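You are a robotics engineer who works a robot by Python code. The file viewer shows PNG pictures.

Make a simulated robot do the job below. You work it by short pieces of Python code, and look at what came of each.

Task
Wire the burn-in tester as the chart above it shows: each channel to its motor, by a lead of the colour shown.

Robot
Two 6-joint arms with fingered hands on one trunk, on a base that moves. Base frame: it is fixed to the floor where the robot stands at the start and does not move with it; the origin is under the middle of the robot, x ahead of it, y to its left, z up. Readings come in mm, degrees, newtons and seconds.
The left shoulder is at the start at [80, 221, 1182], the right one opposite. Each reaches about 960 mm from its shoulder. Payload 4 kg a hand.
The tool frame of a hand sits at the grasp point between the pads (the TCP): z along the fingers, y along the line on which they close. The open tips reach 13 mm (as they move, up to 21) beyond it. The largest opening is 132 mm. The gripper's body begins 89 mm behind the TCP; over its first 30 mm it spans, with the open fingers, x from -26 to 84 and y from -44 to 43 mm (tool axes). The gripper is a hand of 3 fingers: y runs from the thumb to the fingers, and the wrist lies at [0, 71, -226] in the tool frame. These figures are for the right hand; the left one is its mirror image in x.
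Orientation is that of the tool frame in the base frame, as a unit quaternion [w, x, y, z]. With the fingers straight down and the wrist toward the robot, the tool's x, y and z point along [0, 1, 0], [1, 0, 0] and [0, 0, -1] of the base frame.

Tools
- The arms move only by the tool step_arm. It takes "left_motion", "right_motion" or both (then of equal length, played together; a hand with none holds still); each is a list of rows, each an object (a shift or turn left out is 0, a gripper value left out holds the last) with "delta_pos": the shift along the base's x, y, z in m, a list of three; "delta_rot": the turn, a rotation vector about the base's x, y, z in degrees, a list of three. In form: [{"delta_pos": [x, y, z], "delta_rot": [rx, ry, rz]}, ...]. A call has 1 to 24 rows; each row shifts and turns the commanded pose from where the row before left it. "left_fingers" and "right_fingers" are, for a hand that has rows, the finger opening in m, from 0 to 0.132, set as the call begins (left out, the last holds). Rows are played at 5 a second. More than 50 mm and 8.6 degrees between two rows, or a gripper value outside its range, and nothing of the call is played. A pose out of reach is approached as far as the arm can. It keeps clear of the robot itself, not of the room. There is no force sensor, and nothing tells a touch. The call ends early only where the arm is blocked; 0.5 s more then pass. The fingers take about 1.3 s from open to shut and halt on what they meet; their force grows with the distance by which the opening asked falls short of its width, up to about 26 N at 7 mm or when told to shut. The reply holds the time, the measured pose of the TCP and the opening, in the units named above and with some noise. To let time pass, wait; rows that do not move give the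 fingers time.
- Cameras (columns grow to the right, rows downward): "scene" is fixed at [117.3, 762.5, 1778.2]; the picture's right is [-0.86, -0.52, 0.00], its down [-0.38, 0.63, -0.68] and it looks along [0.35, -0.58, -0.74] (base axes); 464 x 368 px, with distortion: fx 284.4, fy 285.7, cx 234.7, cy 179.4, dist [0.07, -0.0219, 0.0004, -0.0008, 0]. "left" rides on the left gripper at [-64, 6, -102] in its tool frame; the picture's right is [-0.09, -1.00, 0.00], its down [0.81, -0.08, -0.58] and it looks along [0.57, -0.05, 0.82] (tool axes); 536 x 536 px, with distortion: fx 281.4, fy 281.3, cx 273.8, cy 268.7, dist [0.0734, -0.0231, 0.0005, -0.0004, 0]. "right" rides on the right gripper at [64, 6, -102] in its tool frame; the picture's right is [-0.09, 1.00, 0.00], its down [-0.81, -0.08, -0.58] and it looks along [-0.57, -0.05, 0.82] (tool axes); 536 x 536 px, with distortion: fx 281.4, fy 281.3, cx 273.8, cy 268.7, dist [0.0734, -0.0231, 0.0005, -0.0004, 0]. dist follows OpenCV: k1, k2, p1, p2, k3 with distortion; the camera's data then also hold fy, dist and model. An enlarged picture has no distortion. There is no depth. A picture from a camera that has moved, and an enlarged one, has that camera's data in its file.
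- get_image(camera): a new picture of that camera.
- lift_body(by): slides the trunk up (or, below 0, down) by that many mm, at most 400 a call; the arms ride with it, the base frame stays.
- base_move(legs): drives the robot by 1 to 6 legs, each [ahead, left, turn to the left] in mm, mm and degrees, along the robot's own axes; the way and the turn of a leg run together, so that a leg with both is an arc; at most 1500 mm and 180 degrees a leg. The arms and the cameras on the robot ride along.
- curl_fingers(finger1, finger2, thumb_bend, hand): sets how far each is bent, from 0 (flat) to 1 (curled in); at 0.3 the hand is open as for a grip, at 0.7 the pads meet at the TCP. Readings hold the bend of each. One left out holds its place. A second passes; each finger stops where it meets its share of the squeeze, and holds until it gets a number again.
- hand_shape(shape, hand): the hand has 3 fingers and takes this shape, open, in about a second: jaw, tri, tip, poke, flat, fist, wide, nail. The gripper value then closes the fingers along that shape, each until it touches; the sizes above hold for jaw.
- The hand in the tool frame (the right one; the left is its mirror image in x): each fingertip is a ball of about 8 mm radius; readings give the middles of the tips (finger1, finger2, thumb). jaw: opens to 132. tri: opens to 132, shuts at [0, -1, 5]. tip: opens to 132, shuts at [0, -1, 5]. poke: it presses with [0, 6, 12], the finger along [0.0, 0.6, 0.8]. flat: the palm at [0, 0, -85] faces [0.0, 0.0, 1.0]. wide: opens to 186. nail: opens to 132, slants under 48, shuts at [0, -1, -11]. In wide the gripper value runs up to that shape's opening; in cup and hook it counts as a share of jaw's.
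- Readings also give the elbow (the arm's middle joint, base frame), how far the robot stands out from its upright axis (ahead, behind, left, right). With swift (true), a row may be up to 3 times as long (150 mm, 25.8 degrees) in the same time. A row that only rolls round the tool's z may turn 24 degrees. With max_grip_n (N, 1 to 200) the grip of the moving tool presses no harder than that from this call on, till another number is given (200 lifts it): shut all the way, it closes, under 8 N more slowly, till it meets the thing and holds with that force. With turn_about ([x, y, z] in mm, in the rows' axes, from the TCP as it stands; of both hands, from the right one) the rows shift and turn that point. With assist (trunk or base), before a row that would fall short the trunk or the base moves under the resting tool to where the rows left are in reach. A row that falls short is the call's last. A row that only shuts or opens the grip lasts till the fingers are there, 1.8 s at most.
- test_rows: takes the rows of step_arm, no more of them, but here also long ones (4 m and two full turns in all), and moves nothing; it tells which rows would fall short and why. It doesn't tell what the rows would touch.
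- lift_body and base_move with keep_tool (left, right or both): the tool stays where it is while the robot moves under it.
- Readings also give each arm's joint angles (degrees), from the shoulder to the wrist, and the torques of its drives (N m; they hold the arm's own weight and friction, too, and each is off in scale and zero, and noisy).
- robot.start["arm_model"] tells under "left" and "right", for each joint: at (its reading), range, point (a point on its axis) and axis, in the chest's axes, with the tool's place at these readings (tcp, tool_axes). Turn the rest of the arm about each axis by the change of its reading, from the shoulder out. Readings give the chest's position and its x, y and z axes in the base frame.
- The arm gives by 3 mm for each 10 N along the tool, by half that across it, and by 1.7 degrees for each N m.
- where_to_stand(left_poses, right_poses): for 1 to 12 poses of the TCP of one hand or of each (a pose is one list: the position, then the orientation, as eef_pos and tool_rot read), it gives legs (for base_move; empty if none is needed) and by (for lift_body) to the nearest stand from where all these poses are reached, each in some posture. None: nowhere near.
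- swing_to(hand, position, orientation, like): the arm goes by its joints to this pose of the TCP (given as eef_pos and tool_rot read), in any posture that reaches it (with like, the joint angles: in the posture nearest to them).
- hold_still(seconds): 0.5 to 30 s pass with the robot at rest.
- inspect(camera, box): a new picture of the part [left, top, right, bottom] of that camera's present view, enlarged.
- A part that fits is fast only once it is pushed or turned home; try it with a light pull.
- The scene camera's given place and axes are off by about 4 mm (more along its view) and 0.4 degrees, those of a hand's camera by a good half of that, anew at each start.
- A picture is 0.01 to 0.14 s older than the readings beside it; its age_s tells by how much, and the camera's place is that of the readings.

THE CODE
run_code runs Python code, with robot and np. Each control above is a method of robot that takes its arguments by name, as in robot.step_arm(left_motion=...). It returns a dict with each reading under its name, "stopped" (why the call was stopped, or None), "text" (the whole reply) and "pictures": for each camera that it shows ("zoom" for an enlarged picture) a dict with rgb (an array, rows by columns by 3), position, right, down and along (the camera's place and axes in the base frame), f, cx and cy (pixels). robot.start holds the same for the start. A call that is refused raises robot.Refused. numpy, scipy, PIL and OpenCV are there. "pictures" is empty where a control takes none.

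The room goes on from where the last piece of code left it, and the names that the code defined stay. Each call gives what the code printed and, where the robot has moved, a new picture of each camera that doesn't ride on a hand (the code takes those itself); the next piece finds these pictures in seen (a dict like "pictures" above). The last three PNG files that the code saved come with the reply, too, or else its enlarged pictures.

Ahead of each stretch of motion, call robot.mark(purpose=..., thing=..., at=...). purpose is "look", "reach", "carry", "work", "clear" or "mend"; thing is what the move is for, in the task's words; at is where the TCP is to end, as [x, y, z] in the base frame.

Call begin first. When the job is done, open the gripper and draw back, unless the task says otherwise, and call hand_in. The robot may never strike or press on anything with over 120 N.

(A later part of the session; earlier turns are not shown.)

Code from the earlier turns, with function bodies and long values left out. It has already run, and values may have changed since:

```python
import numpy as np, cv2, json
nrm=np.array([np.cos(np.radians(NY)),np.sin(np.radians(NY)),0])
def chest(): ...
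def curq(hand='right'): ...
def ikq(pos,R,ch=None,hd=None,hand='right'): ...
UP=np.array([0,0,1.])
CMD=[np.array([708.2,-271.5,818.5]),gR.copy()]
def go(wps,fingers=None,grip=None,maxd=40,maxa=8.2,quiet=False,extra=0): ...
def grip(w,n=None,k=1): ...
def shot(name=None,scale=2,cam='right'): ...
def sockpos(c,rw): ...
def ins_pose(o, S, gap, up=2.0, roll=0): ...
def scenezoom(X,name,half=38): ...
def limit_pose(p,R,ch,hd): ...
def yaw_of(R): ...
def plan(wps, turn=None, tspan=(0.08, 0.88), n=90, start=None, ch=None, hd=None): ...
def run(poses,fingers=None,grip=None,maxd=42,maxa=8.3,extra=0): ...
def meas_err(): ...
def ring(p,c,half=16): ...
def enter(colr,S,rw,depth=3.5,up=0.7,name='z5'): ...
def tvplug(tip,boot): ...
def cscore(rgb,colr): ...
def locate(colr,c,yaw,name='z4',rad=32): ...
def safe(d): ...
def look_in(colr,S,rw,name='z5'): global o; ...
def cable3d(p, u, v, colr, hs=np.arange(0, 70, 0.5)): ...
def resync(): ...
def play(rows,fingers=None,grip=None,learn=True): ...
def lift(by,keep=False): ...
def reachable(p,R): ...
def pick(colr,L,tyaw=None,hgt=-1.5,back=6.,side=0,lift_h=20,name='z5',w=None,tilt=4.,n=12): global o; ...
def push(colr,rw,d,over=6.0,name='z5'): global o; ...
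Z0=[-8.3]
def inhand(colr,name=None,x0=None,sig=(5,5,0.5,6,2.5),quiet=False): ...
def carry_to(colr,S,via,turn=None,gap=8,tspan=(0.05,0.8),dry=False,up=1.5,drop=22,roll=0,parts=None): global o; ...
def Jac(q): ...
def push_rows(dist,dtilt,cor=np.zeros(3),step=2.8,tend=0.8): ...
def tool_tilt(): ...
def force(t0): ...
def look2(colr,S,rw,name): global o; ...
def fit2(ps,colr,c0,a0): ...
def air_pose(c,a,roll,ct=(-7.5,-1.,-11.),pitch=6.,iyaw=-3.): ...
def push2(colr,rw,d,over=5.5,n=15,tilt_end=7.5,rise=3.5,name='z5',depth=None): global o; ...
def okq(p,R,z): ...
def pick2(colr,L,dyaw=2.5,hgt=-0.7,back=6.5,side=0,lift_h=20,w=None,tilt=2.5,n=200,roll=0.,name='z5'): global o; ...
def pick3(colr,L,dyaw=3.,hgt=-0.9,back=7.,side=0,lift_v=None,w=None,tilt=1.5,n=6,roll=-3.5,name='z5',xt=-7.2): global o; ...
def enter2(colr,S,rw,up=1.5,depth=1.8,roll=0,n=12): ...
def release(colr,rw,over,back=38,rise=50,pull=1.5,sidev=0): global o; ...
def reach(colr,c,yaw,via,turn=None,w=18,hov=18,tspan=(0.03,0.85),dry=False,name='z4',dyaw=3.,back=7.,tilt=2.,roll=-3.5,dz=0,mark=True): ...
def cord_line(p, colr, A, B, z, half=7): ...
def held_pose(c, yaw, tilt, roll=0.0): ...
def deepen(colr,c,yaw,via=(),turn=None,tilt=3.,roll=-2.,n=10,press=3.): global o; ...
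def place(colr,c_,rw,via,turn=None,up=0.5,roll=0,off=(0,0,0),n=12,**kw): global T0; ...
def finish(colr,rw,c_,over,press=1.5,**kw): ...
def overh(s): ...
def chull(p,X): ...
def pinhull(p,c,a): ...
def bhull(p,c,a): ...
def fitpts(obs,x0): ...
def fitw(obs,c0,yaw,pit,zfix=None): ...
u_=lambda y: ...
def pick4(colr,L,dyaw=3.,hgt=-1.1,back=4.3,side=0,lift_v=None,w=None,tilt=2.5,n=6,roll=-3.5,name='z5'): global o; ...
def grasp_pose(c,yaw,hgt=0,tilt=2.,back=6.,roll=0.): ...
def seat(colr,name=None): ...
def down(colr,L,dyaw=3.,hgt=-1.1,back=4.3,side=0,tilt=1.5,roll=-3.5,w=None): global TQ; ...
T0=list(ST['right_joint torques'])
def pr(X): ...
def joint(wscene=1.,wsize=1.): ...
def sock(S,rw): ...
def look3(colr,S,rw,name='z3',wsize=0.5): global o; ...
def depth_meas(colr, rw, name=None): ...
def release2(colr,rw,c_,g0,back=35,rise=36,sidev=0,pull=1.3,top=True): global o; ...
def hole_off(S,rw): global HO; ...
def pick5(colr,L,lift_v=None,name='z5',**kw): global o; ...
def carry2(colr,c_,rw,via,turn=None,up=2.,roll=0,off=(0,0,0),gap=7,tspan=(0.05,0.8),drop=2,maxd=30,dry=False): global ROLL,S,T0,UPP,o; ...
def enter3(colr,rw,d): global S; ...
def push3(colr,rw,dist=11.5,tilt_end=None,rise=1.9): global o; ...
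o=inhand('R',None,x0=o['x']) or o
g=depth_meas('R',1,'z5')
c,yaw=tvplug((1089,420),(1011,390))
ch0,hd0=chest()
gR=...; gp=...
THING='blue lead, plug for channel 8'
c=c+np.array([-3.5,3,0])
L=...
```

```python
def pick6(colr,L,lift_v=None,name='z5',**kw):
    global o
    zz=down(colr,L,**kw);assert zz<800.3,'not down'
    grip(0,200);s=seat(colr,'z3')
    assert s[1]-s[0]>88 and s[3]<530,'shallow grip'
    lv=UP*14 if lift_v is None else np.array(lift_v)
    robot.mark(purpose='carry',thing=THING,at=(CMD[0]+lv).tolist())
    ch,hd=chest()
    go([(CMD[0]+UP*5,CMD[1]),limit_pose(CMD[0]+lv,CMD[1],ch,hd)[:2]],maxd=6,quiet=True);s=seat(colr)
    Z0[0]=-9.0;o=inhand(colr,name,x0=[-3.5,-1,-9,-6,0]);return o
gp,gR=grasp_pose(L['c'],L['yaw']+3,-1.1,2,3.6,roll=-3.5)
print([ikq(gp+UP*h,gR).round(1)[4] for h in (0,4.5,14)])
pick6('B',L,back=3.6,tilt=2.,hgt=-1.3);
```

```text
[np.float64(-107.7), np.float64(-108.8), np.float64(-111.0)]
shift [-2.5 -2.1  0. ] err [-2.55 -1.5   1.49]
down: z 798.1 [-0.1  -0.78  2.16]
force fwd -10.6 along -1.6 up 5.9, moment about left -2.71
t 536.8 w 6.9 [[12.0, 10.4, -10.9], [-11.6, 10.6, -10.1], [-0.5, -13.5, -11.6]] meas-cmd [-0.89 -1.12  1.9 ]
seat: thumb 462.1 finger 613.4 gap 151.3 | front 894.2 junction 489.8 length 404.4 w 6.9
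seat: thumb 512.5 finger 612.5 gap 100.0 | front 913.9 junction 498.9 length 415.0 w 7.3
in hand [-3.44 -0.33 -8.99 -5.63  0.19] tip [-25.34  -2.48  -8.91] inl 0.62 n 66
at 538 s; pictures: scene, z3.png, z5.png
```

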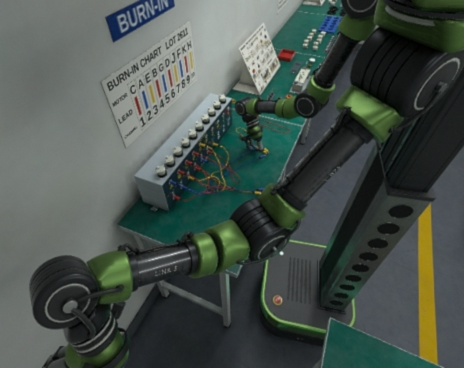

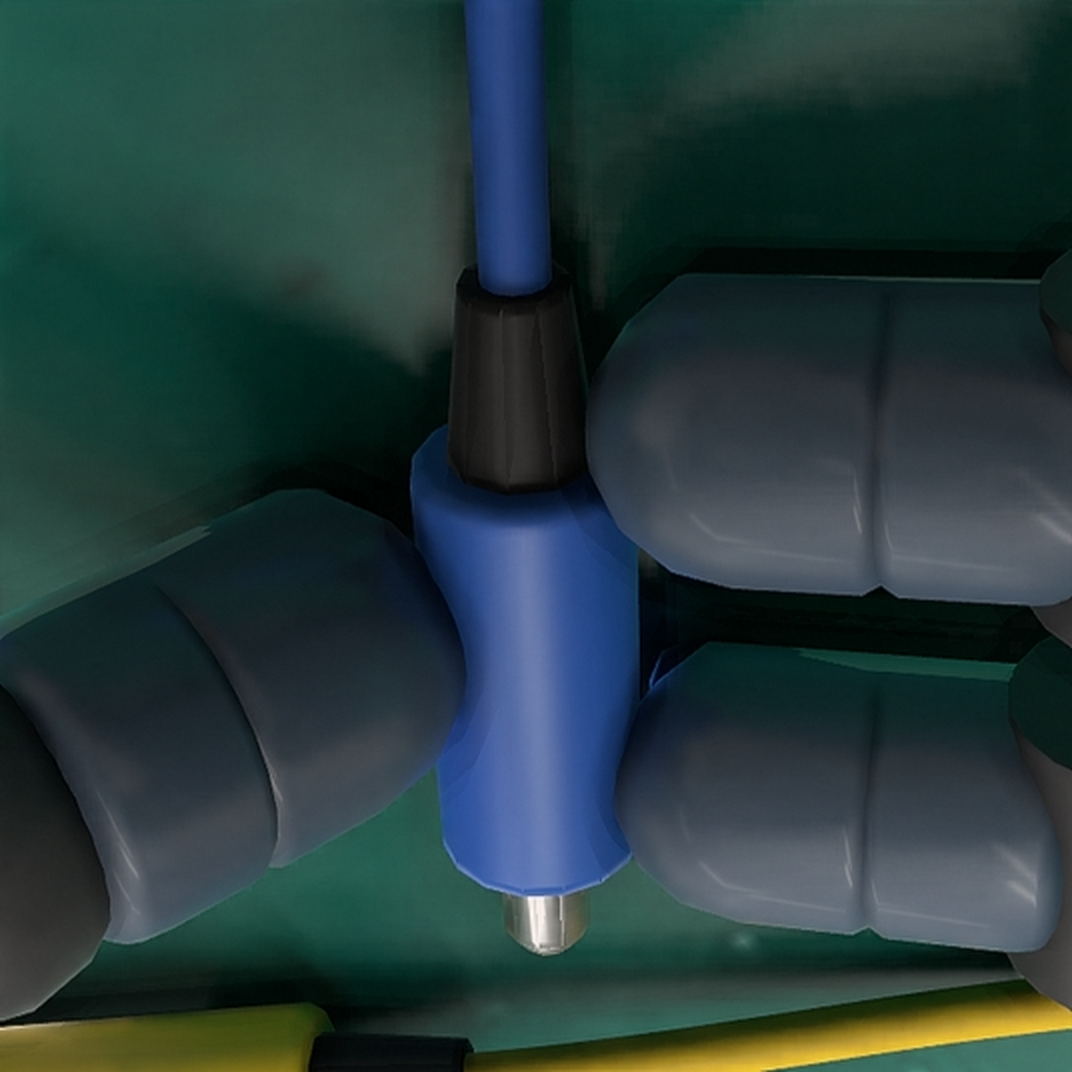

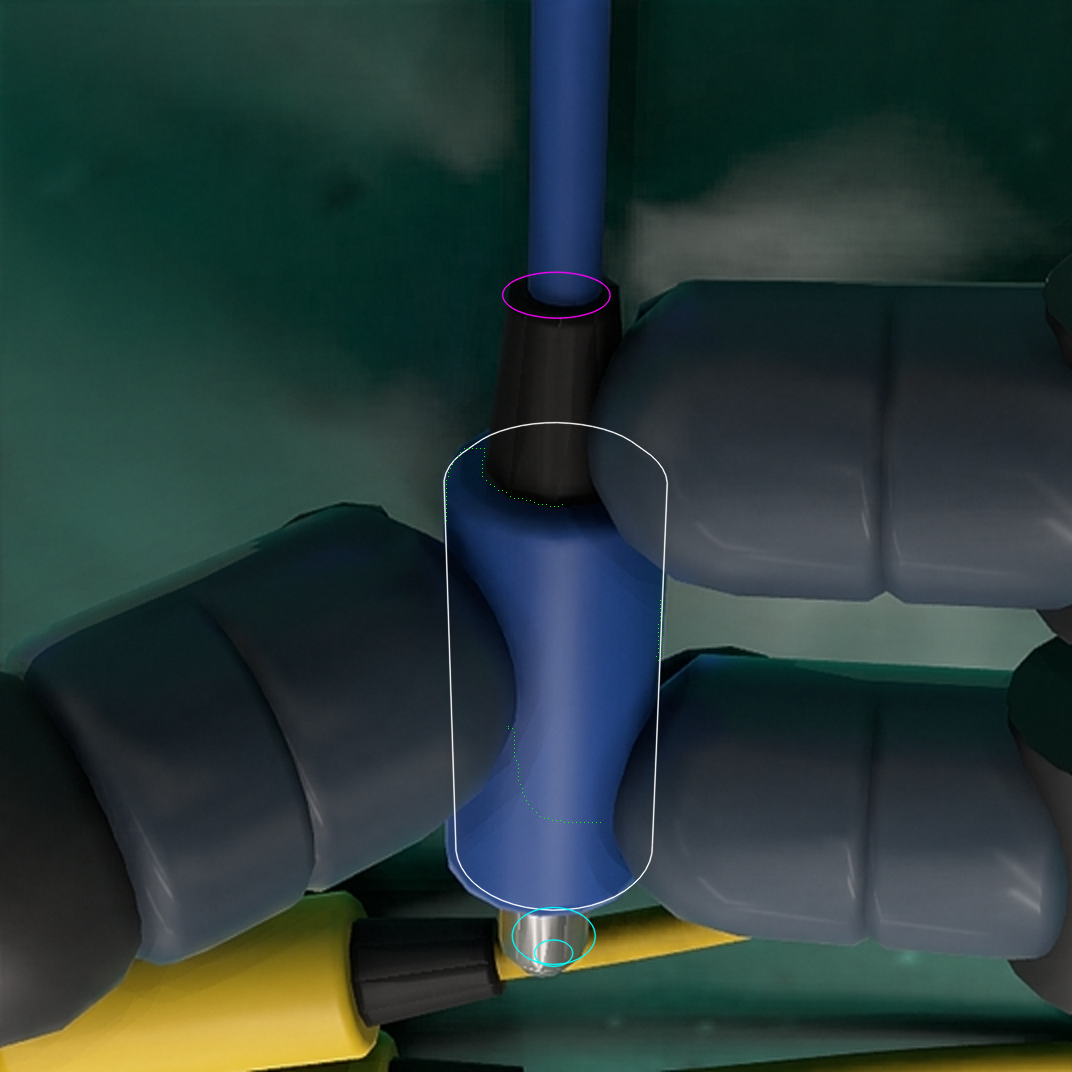

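```python
d=carry2('B',8,0,[np.array([615,-216,845.]),np.array([690,-200,846.])],turn=125,up=2.,roll=2,off=(0.5,0,0),drop=2,tspan=(0.05,0.85));shot('r1')
```

```text
plan: turn 126, margin 5 jump 2, most lean 10, end off 0.0, clearance 9, lowest 812 [ 14.  17.  54. -41. -69. -82.]
t 542.3 rows 20 [ 759.24 -186.32  831.53] err [-1.5  -0.09 -0.2 ] [ 14.  18.  54. -41. -69. -82.]
seat: thumb 510.3 finger 597.7 gap 87.4 | front 903.8 junction 500.5 length 403.3 w 5.9
hole offset [-0.23 -0.3 ] r 3.27 ring 8.96 True
hand [-3.2  -0.69 -8.89 -6.42  1.77] | socket by size fwd 3.02 n 519 | tip rel socket: fwd -10.21 along 1.54 up 0.39 axis yaw/pitch 6.9 0.4
at 542 s; pictures: scene, z2.png, r1.png
```

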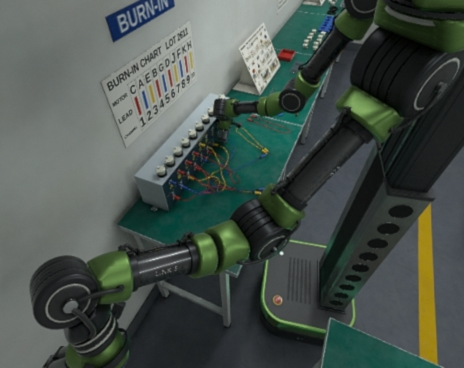

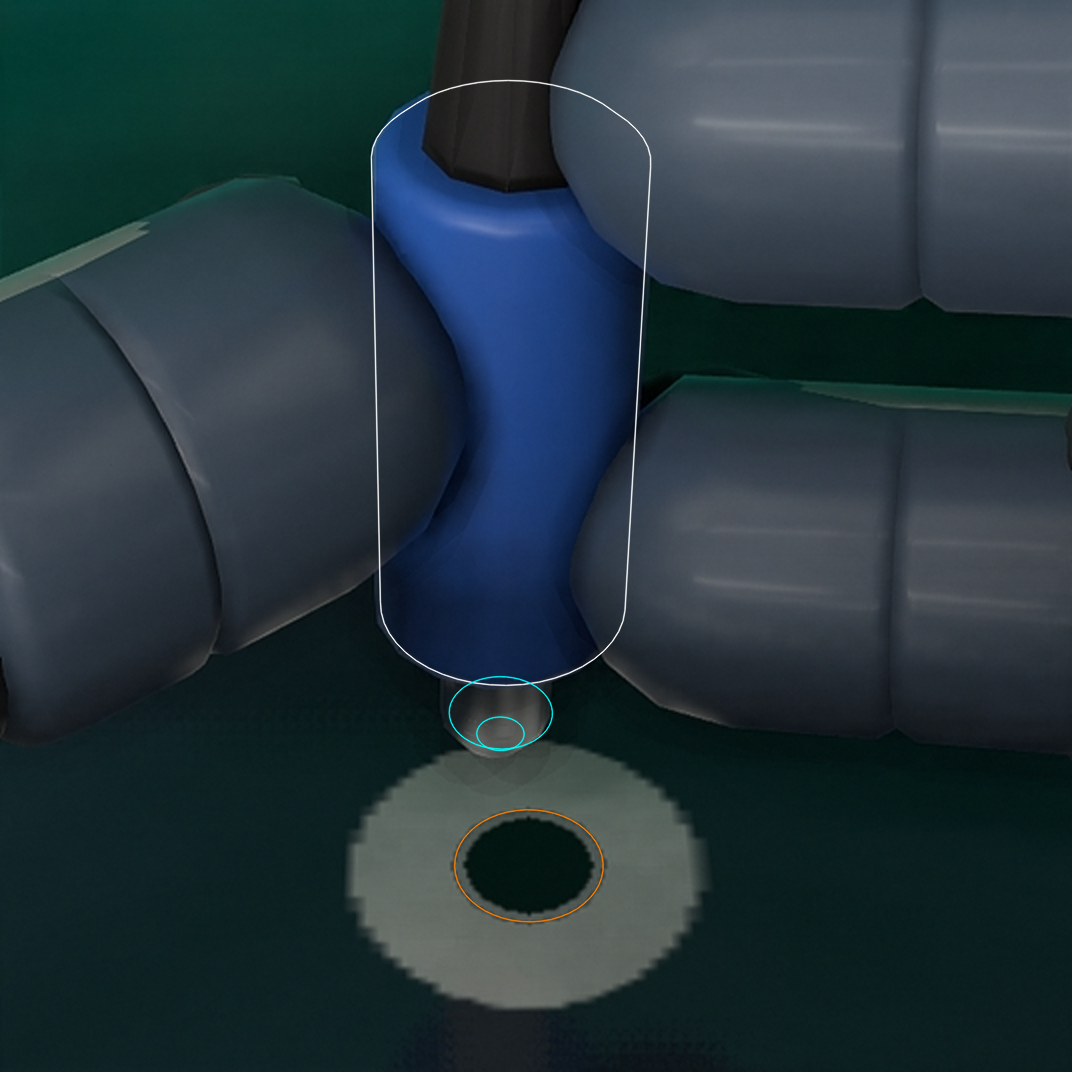

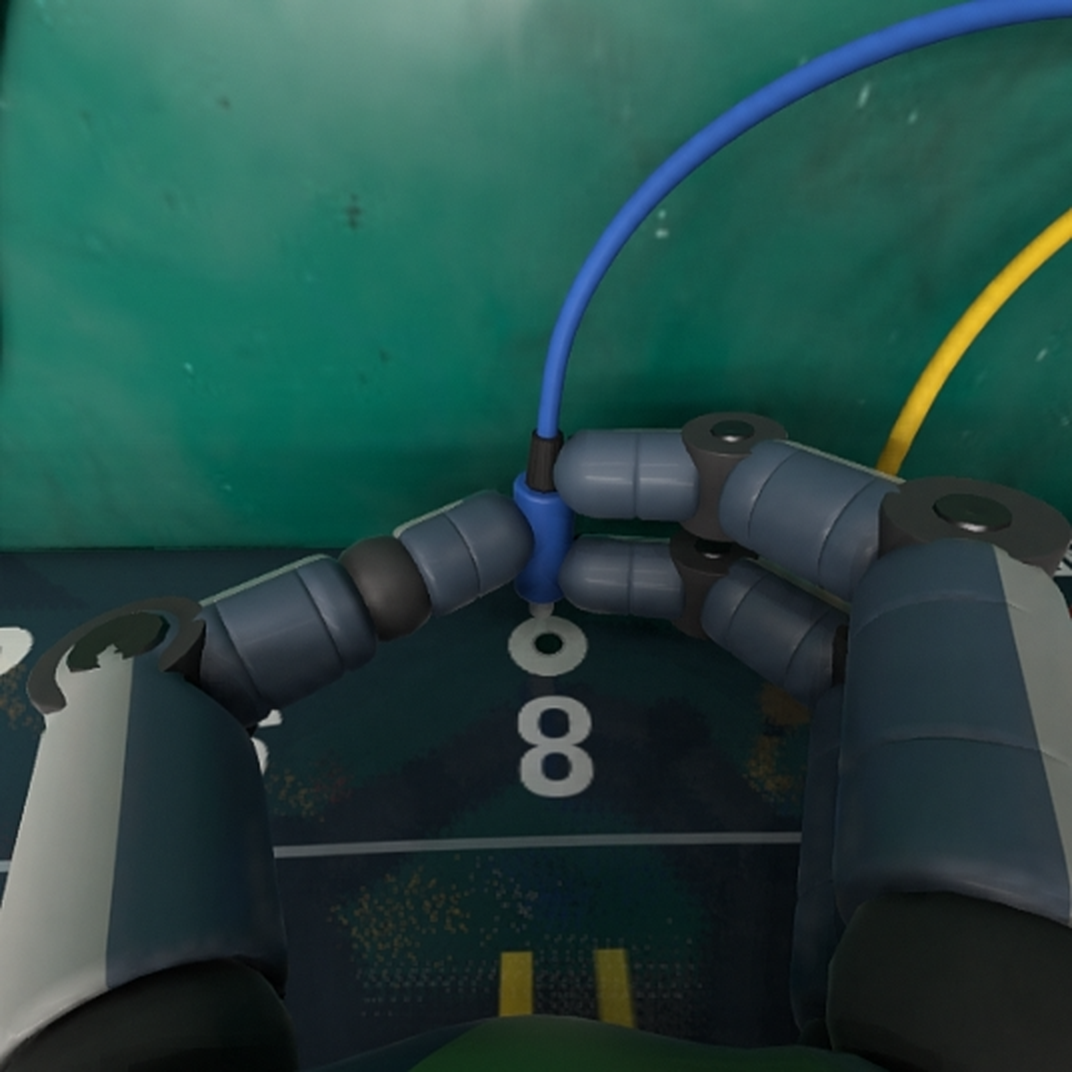

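```python
s=enter3('B',0,d)
```

```text
hand [-3.13 -0.64 -8.99 -5.8   1.42] | socket by size fwd 0.02 n 384 | tip rel socket: fwd -2.10 along -0.14 up 1.60 axis yaw/pitch 8.2 2.4
seat: thumb 513.9 finger 602.4 gap 88.5 | front 908.3 junction 494.5 length 413.8 w 5.3
force fwd 6.4 along 2.5 up -4.8, moment about left 0.84
at 545 s; pictures: scene, z3.png, z4.png
```

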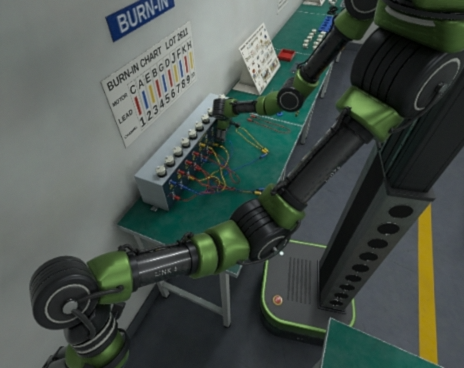

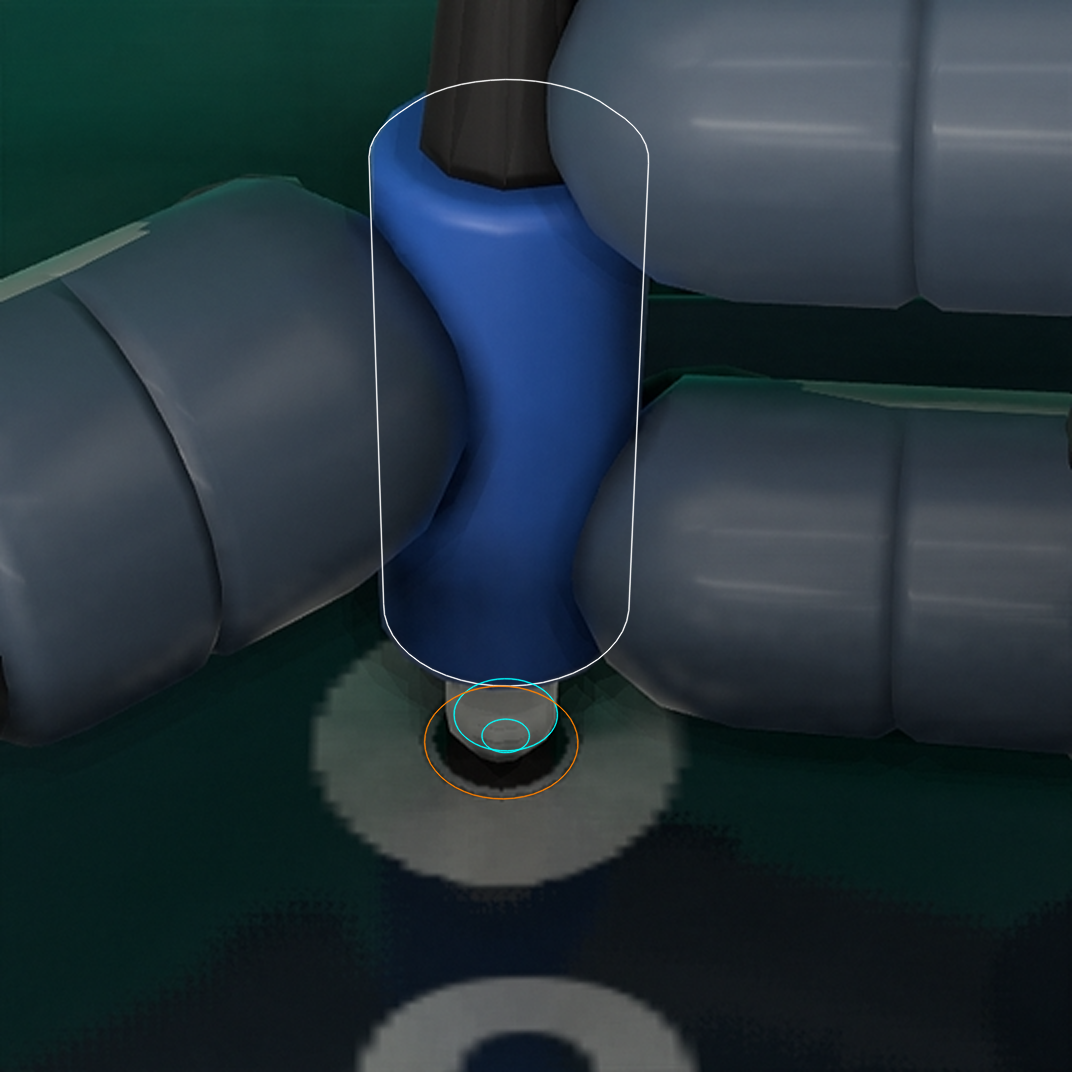

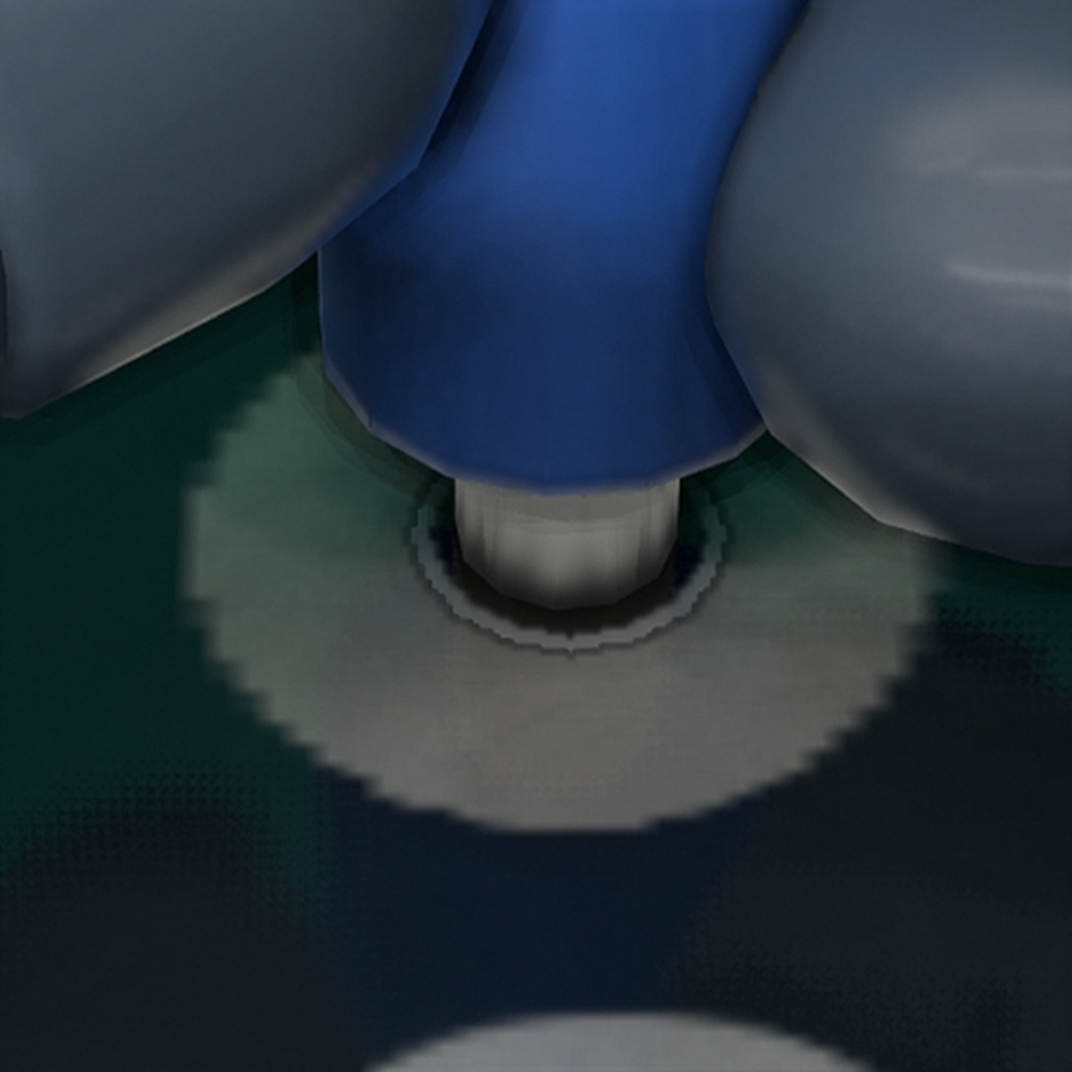

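```python
print(tool_tilt(),curq());g=push3('B',0,dist=11.5)
```

```text
3.7681047160047085 [ 14.4  18.7  51.8 -41.3 -66.  -81.1]
lag 7.4
force fwd 17.4 along 3.4 up -5.7, moment about left 1.29
seat: thumb 524.0 finger 602.4 gap 78.4 | front 891.0 junction 494.8 length 396.1 w 5.1
in hand [-2.55 -0.25 -8.82 -5.27  3.61] tip [-24.41  -2.26  -7.44] inl 0.73 n 106
gap 1.30 (edge -0.45, contrast 5.35)
at 546 s; pictures: scene, z5.png
```

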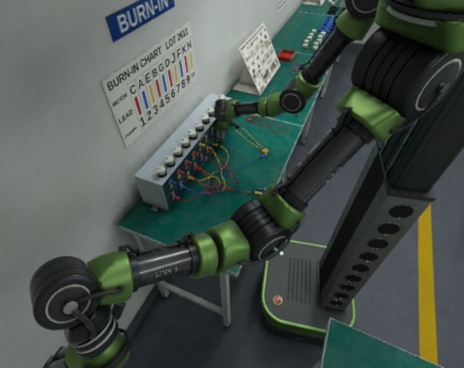

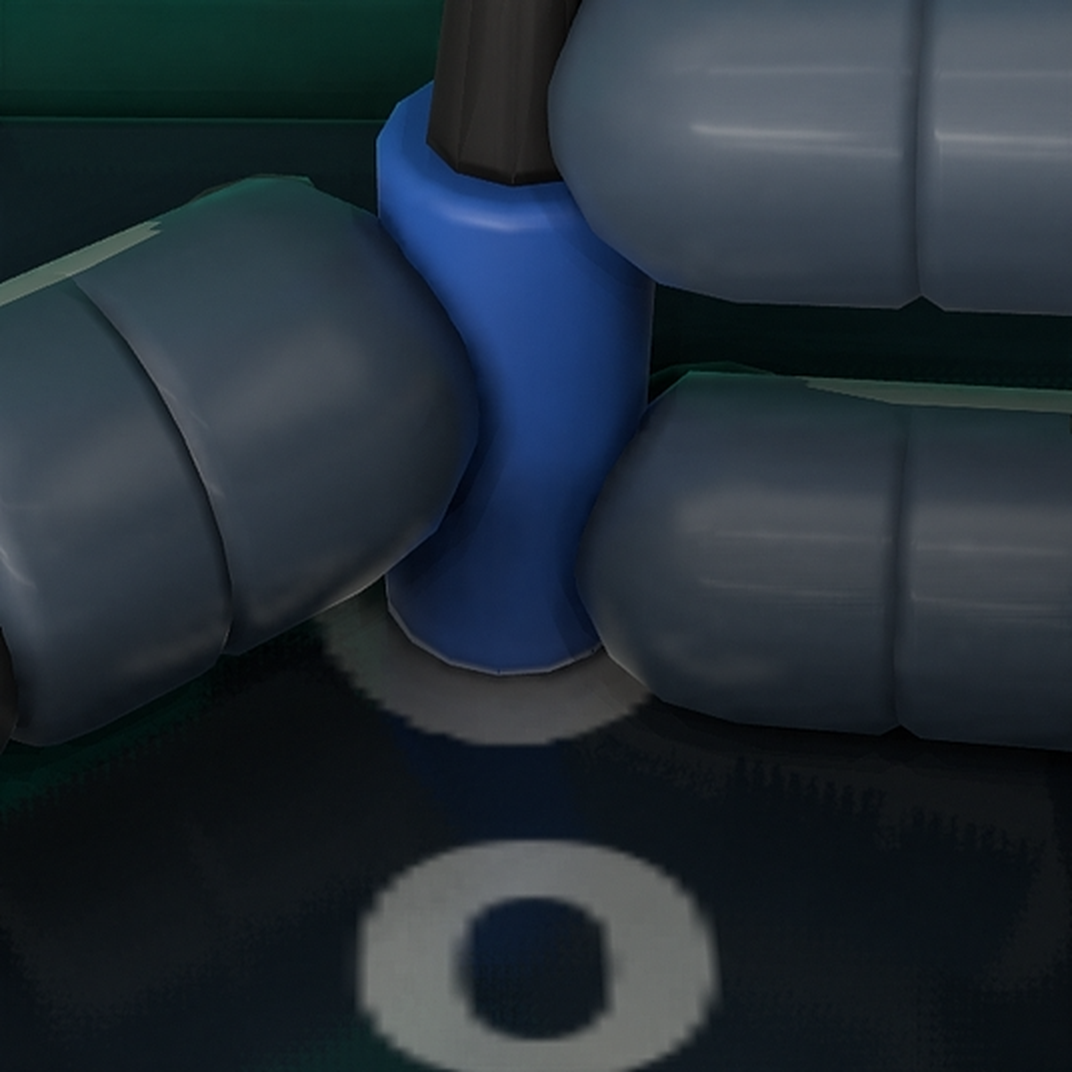

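```python
play([{'delta_pos':(nrm*0.002).tolist()},{'delta_pos':[0,0,0]}]);print('lag %.1f'%(-meas_err()@nrm));force(T0);seat('B')
o=inhand('B',None,x0=o['x']) or o;g=depth_meas('B',0,'z5')
```

```text
lag 9.3
force fwd 13.8 along 4.4 up -0.3, moment about left 0.14
seat: thumb 522.8 finger 602.3 gap 79.5 | front 890.3 junction 492.8 length 397.5 w 5.2
in hand [-2.39 -0.28 -8.99 -5.76  3.93] tip [-24.22  -2.48  -7.48] inl 0.72 n 103
gap 1.30 (edge -0.40, contrast 5.25)
at 547 s; pictures: scene, z5.png
```

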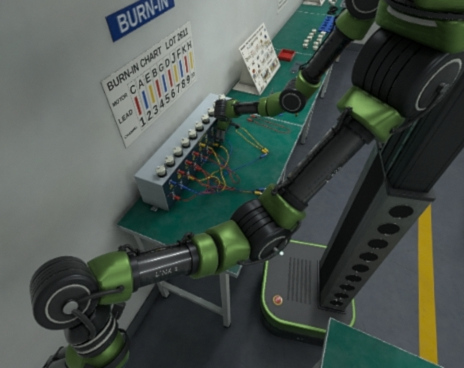

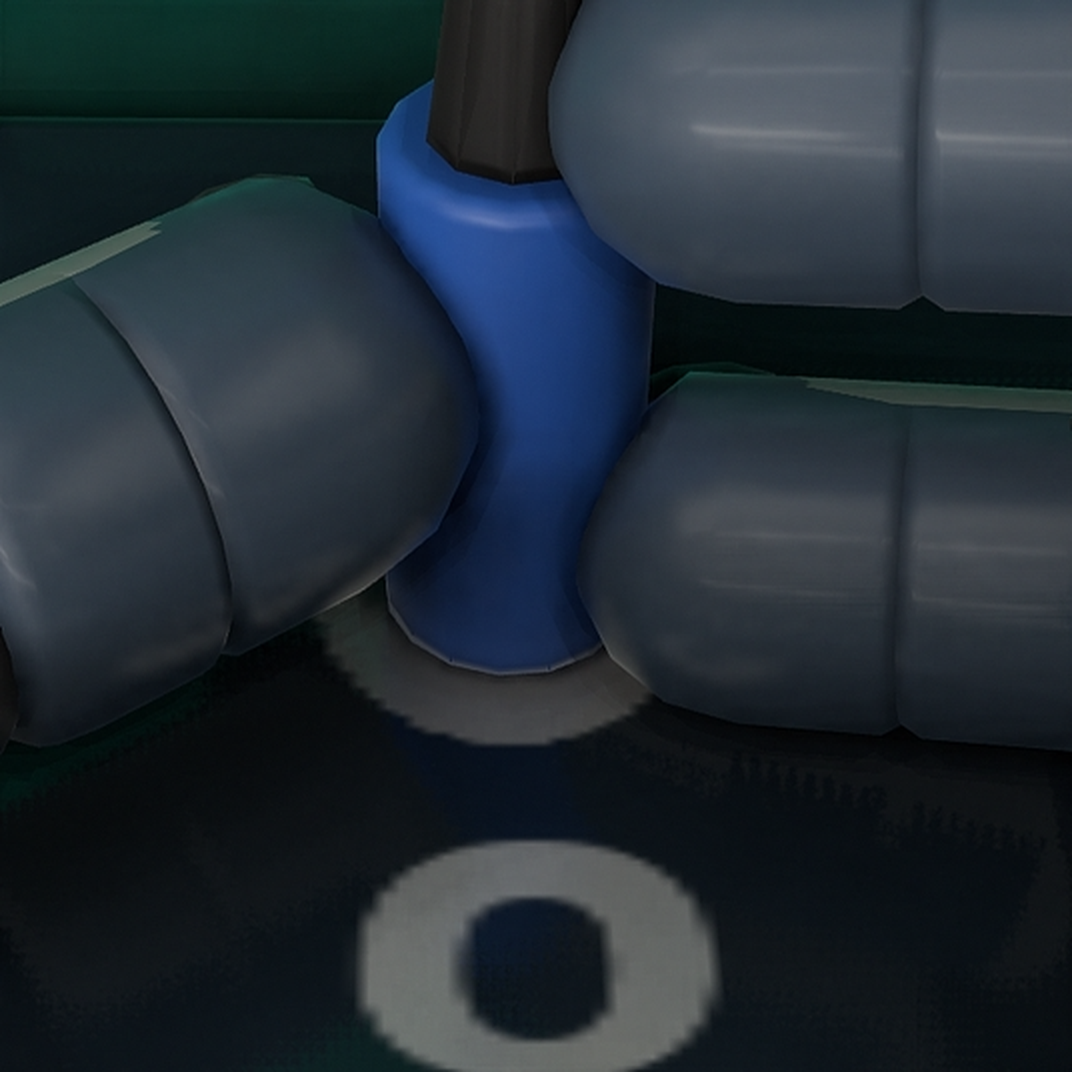

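```python
release2('B',0,8,g,back=40,rise=45,sidev=0,pull=1.6);shot('r1')
```

```text
force fwd -4.4 along 2.1 up 3.1, moment about left -0.63
gap 0.70 (edge -0.00, contrast 5.62)
t 550.1 cmd [ 737.65 -188.59  876.48] meas-cmd [-1.55 -0.51 -0.78] [-0.09 -0.59  0.75] w 20.9
at 550 s; pictures: scene, z5.png, top.png, r1.png
```

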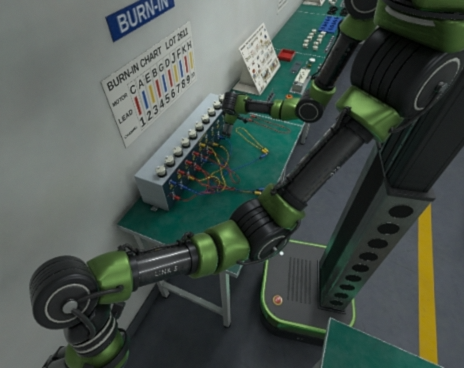

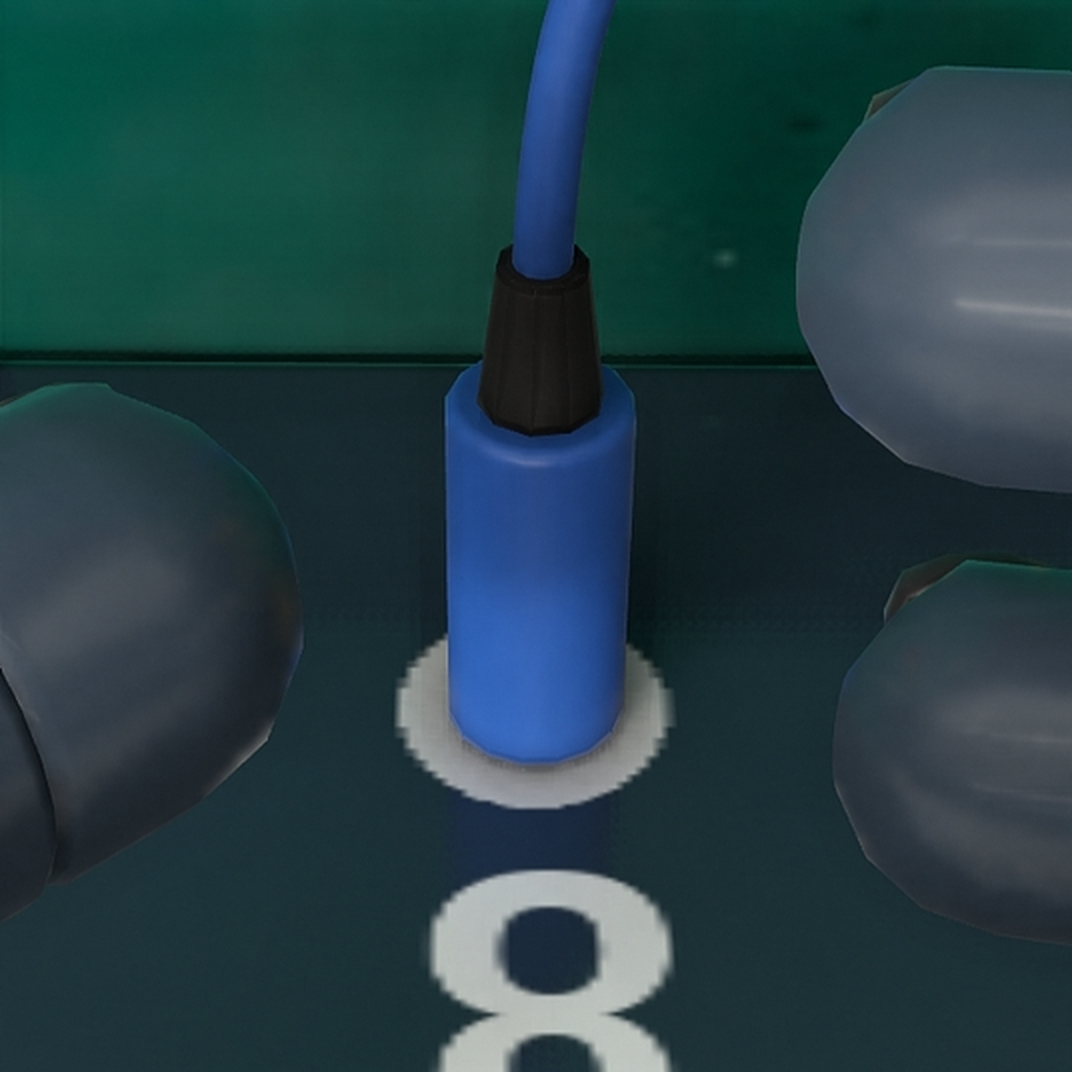

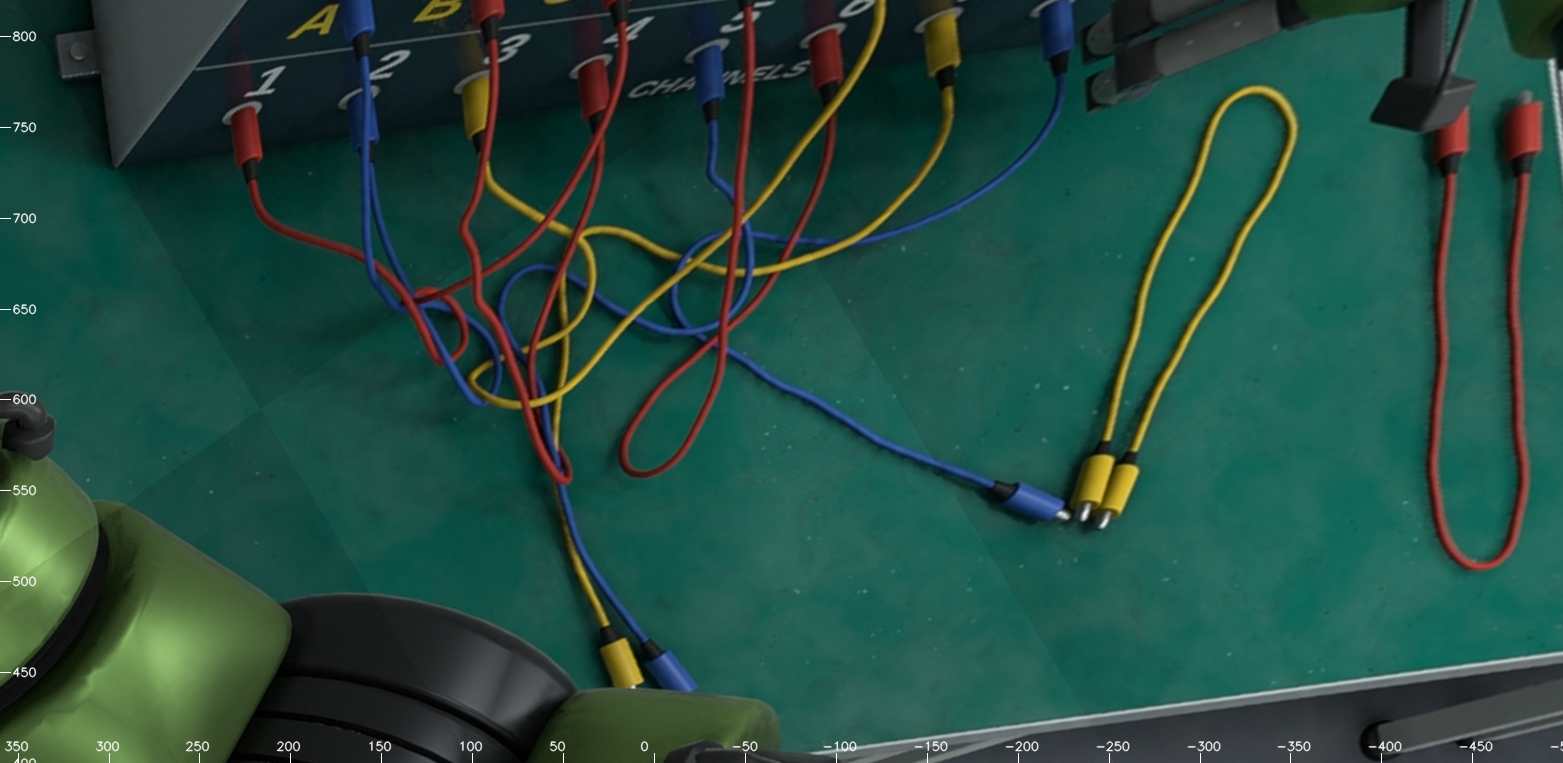

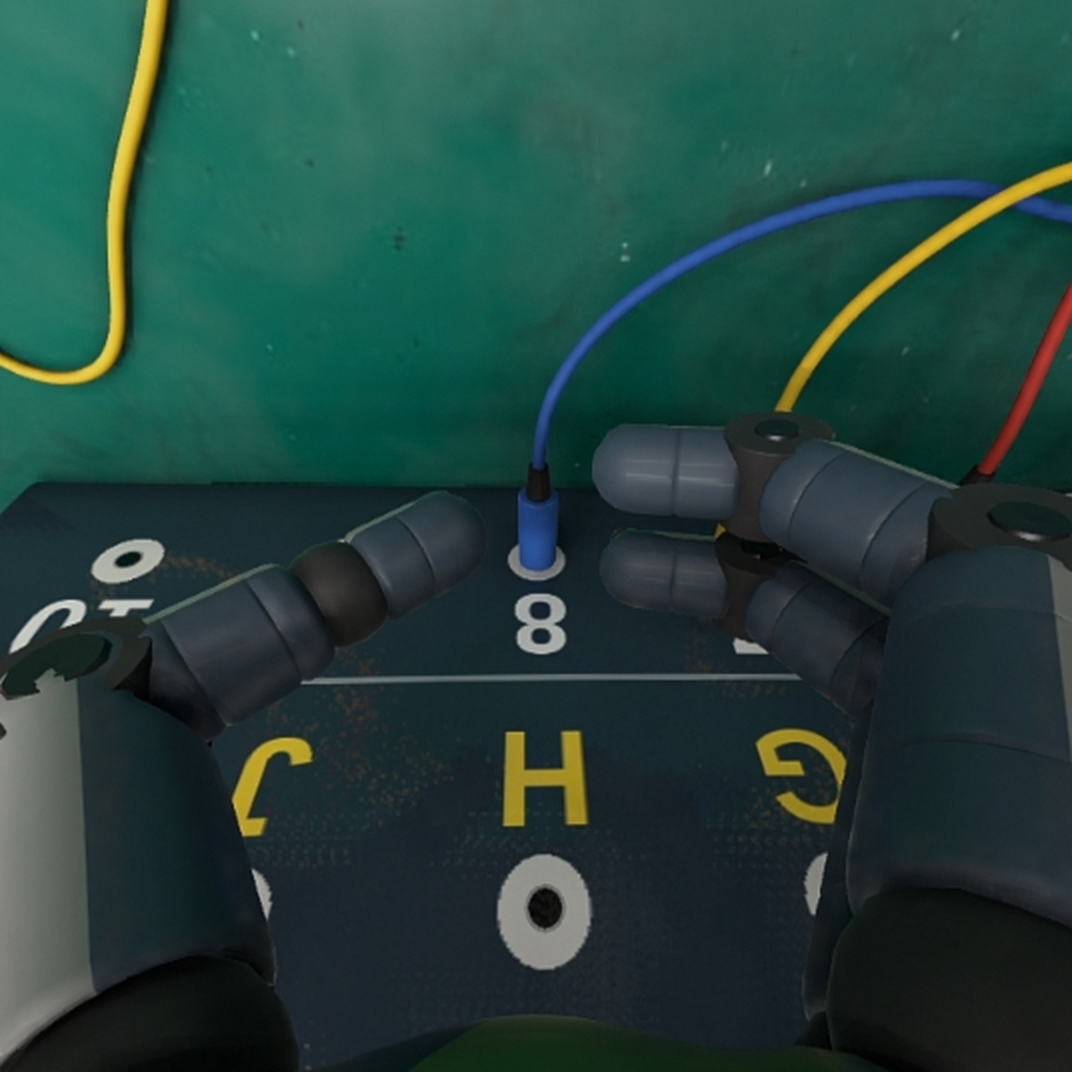

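```python
THING='blue lead from channel 8, plug for motor F'
c,yaw=tvplug((1070,517),(995,486));print(c,yaw)
ch0,hd0=chest();print(ch0);ZS=list(range(1460,1590,14));print(ZS)
gp,gR=grasp_pose(c,yaw+3,-1.1,2,4,roll=-3.5)
print('B3a',[okq(gp,gR,z) for z in ZS])
OO=dict(at=np.array([-0.995,-0.1,0]),tipt=np.array([-26.,-2.8,-9.]))
for col,rw in ((6,1),(7,1),(8,1),(9,1),(10,1),(9,0),(10,0)):
  for gap in (20,-14):
    pp,pR=ins_pose(OO,sockpos(col,rw),gap,up=2.,roll=0);print(col,rw,gap,[okq(pp,pR,z) for z in ZS])
for nm,cc,yy in (('B2a',(448,-10,805.5),-143),('Y2a',(455,18,805.5),-163),('Y3a',(556,-241,805.5),165),('Y3b',(551,-257,805.5),163),('R4a',(746,-435,805.5),4),('R4b',(746,-475,805.5),4)):
    gp,gR=grasp_pose(np.array(cc),yy+3,-1.1,2,4,roll=-3.5);print(nm,[okq(gp,gR,z) for z in ZS])
```

```text
[ 543.98 -208.34  805.5 ] -112.4569389999422
[ 121.9    2.9 1551.4]
[1460, 1474, 1488, 1502, 1516, 1530, 1544, 1558, 1572, 1586]
B3a [' 88/-128!', ' 85/-126!', ' 82/-123!', ' 79/-121!', ' 75/-118!', ' 72/-115!', ' 68/-113!', ' 64/-110 ', ' 59/-107 ', ' 54/-104 ']
6 1 20 [' 90/-105 ', ' 88/-103 ', ' 86/-102 ', ' 84/-100 ', ' 81/ -98 ', ' 79/ -96 ', ' 76/ -94 ', ' 73/ -93 ', ' 70/ -91 ', ' 67/ -89 ']
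6 1 -14 [' 83/-103 ', ' 80/-101 ', ' 78/ -99 ', ' 76/ -98 ', ' 73/ -96 ', ' 71/ -94 ', ' 68/ -92 ', ' 65/ -90 ', ' 62/ -88 ', ' 58/ -86 ']
7 1 20 [' 92/-101 ', ' 90/ -99 ', ' 88/ -97 ', ' 86/ -96 ', ' 84/ -94 ', ' 81/ -92 ', ' 79/ -90 ', ' 76/ -88 ', ' 73/ -86 ', ' 70/ -84 ']
7 1 -14 [' 85/ -99 ', ' 83/ -97 ', ' 81/ -95 ', ' 79/ -94 ', ' 76/ -92 ', ' 74/ -90 ', ' 71/ -88 ', ' 68/ -86 ', ' 65/ -84 ', ' 61/ -82 ']
8 1 20 [' 93/ -96 ', ' 91/ -94 ', ' 89/ -93 ', ' 87/ -91 ', ' 85/ -89 ', ' 82/ -87 ', ' 80/ -85 ', ' 77/ -83 ', ' 74/ -82 ', ' 71/ -80 ']
8 1 -14 [' 86/ -94 ', ' 84/ -93 ', ' 82/ -91 ', ' 79/ -89 ', ' 77/ -87 ', ' 75/ -86 ', ' 72/ -84 ', ' 69/ -82 ', ' 66/ -80 ', ' 62/ -78 ']
9 1 20 [' 92/ -91 ', ' 90/ -89 ', ' 88/ -87 ', ' 86/ -86 ', ' 84/ -84 ', ' 81/ -82 ', ' 79/ -80 ', ' 76/ -78 ', ' 73/ -76 ', ' 70/ -74 ']
9 1 -14 [' 85/ -90 ', ' 83/ -88 ', ' 81/ -86 ', ' 78/ -84 ', ' 76/ -83 ', ' 73/ -81 ', ' 71/ -79 ', ' 68/ -77 ', ' 65/ -75 ', ' 61/ -73 ']
10 1 20 [' 90/ -86 ', ' 88/ -84 ', ' 86/ -82 ', ' 83/ -81 ', ' 81/ -79 ', ' 78/ -77 ', ' 76/ -75 ', ' 73/ -73 ', ' 70/ -71 ', ' 67/ -69 ']
10 1 -14 [' 82/ -85 ', ' 80/ -83 ', ' 78/ -81 ', ' 76/ -79 ', ' 73/ -78 ', ' 70/ -76 ', ' 68/ -74 ', ' 65/ -72 ', ' 61/ -70 ', ' 58/ -67 ']
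9 0 20 [' 77/ -79 ', ' 74/ -77 ', ' 71/ -75 ', ' 67/ -73 ', ' 64/ -71 ', ' 60/ -69 ', ' 56/ -66 ', ' 51/ -64 ', ' 46/ -61 ', ' 40/ -59 ']
9 0 -14 [' 68/ -77 ', ' 65/ -75 ', ' 62/ -73 ', ' 58/ -71 ', ' 54/ -69 ', ' 50/ -66 ', ' 45/ -64 ', ' 38/ -61 ', ' 30/ -57!', '   --   ']
10 0 20 [' 74/ -73 ', ' 71/ -71 ', ' 68/ -69 ', ' 64/ -67 ', ' 61/ -65 ', ' 57/ -63 ', ' 52/ -61 ', ' 47/ -58 ', ' 41/ -55 ', ' 34/ -52!']
10 0 -14 [' 65/ -72 ', ' 62/ -70 ', ' 58/ -68 ', ' 55/ -66 ', ' 50/ -63 ', ' 45/ -61 ', ' 39/ -58 ', ' 32/ -54!', ' 17/ -49!', '   --   ']
B2a ['101/ -97 ', ' 98/ -96 ', ' 95/ -94 ', ' 92/ -92 ', ' 89/ -90 ', ' 86/ -89 ', ' 82/ -87 ', ' 79/ -85 ', ' 75/ -83 ', ' 71/ -81 ']
Y2a ['102/ -81 ', ' 99/ -80 ', ' 96/ -78 ', ' 93/ -76 ', ' 90/ -75 ', ' 87/ -73 ', ' 84/ -71 ', ' 80/ -70 ', ' 76/ -68 ', ' 73/ -66 ']
Y3a [' 94/ -99 ', ' 91/ -97 ', ' 89/ -95 ', ' 85/ -93 ', ' 82/ -92 ', ' 79/ -90 ', ' 75/ -88 ', ' 72/ -86 ', ' 68/ -84 ', ' 63/ -82 ']
Y3b [' 94/-100 ', ' 91/ -98 ', ' 88/ -96 ', ' 85/ -94 ', ' 82/ -92 ', ' 79/ -90 ', ' 75/ -89 ', ' 71/ -86 ', ' 67/ -84 ', ' 63/ -82 ']
R4a [' 61/ -62 ', ' 57/ -59 ', ' 53/ -57 ', ' 48/ -55 ', ' 42/ -52 ', ' 35/ -50!', ' 25/ -46!', '   --   ', '   --   ', '   --   ']
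R4b [' 56/ -58 ', ' 52/ -55 ', ' 47/ -53 ', ' 41/ -50 ', ' 34/ -47!', ' 24/ -44!', '   --   ', '   --   ', '   --   ', '   --   ']
at 550 s; pictures: none, as the robot has not moved
```

```python
c=c+np.array([1.5,4,0])
robot.mark(purpose='reach',thing=THING,at=grasp_pose(c,yaw+3,0,2,4,roll=-3.5)[0].tolist())
lift(18)
L=reach('B',c,yaw-2,[np.array([640,-198,885.])],turn=-124,dyaw=3.,tilt=2.,back=4.,tspan=(0.05,0.85),mark=False,w=17,hov=19);shot('r1')
```

```text
lift: chest [-0.3 -1.6 15.3] tcp [ 0.4 -0.9 16.6]
err [-1.32 -0.51 -1.3 ]
plan: turn -125, margin 5 jump 2, most lean 13, end off 3.0, clearance 25, lowest 819 [  28.    0.   70.    9. -110.   15.]
t 555.3 rows 17 cmd [ 546.65 -200.81  816.2 ] meas-cmd [-2.35  0.41  1.4 ] [-0.44  0.34  0.67] w 16.0 [  28.    0.   70.    8. -110.   15.]
lying [ 544.15 -204.09  804.38] yaw -114.0 dr 0.11 inl 0.78 n 213 in tool [-3.68 -0.97 11.93]
[-1.68  0.1   1.17]
at 555 s; pictures: scene, z4.png, r1.png
```

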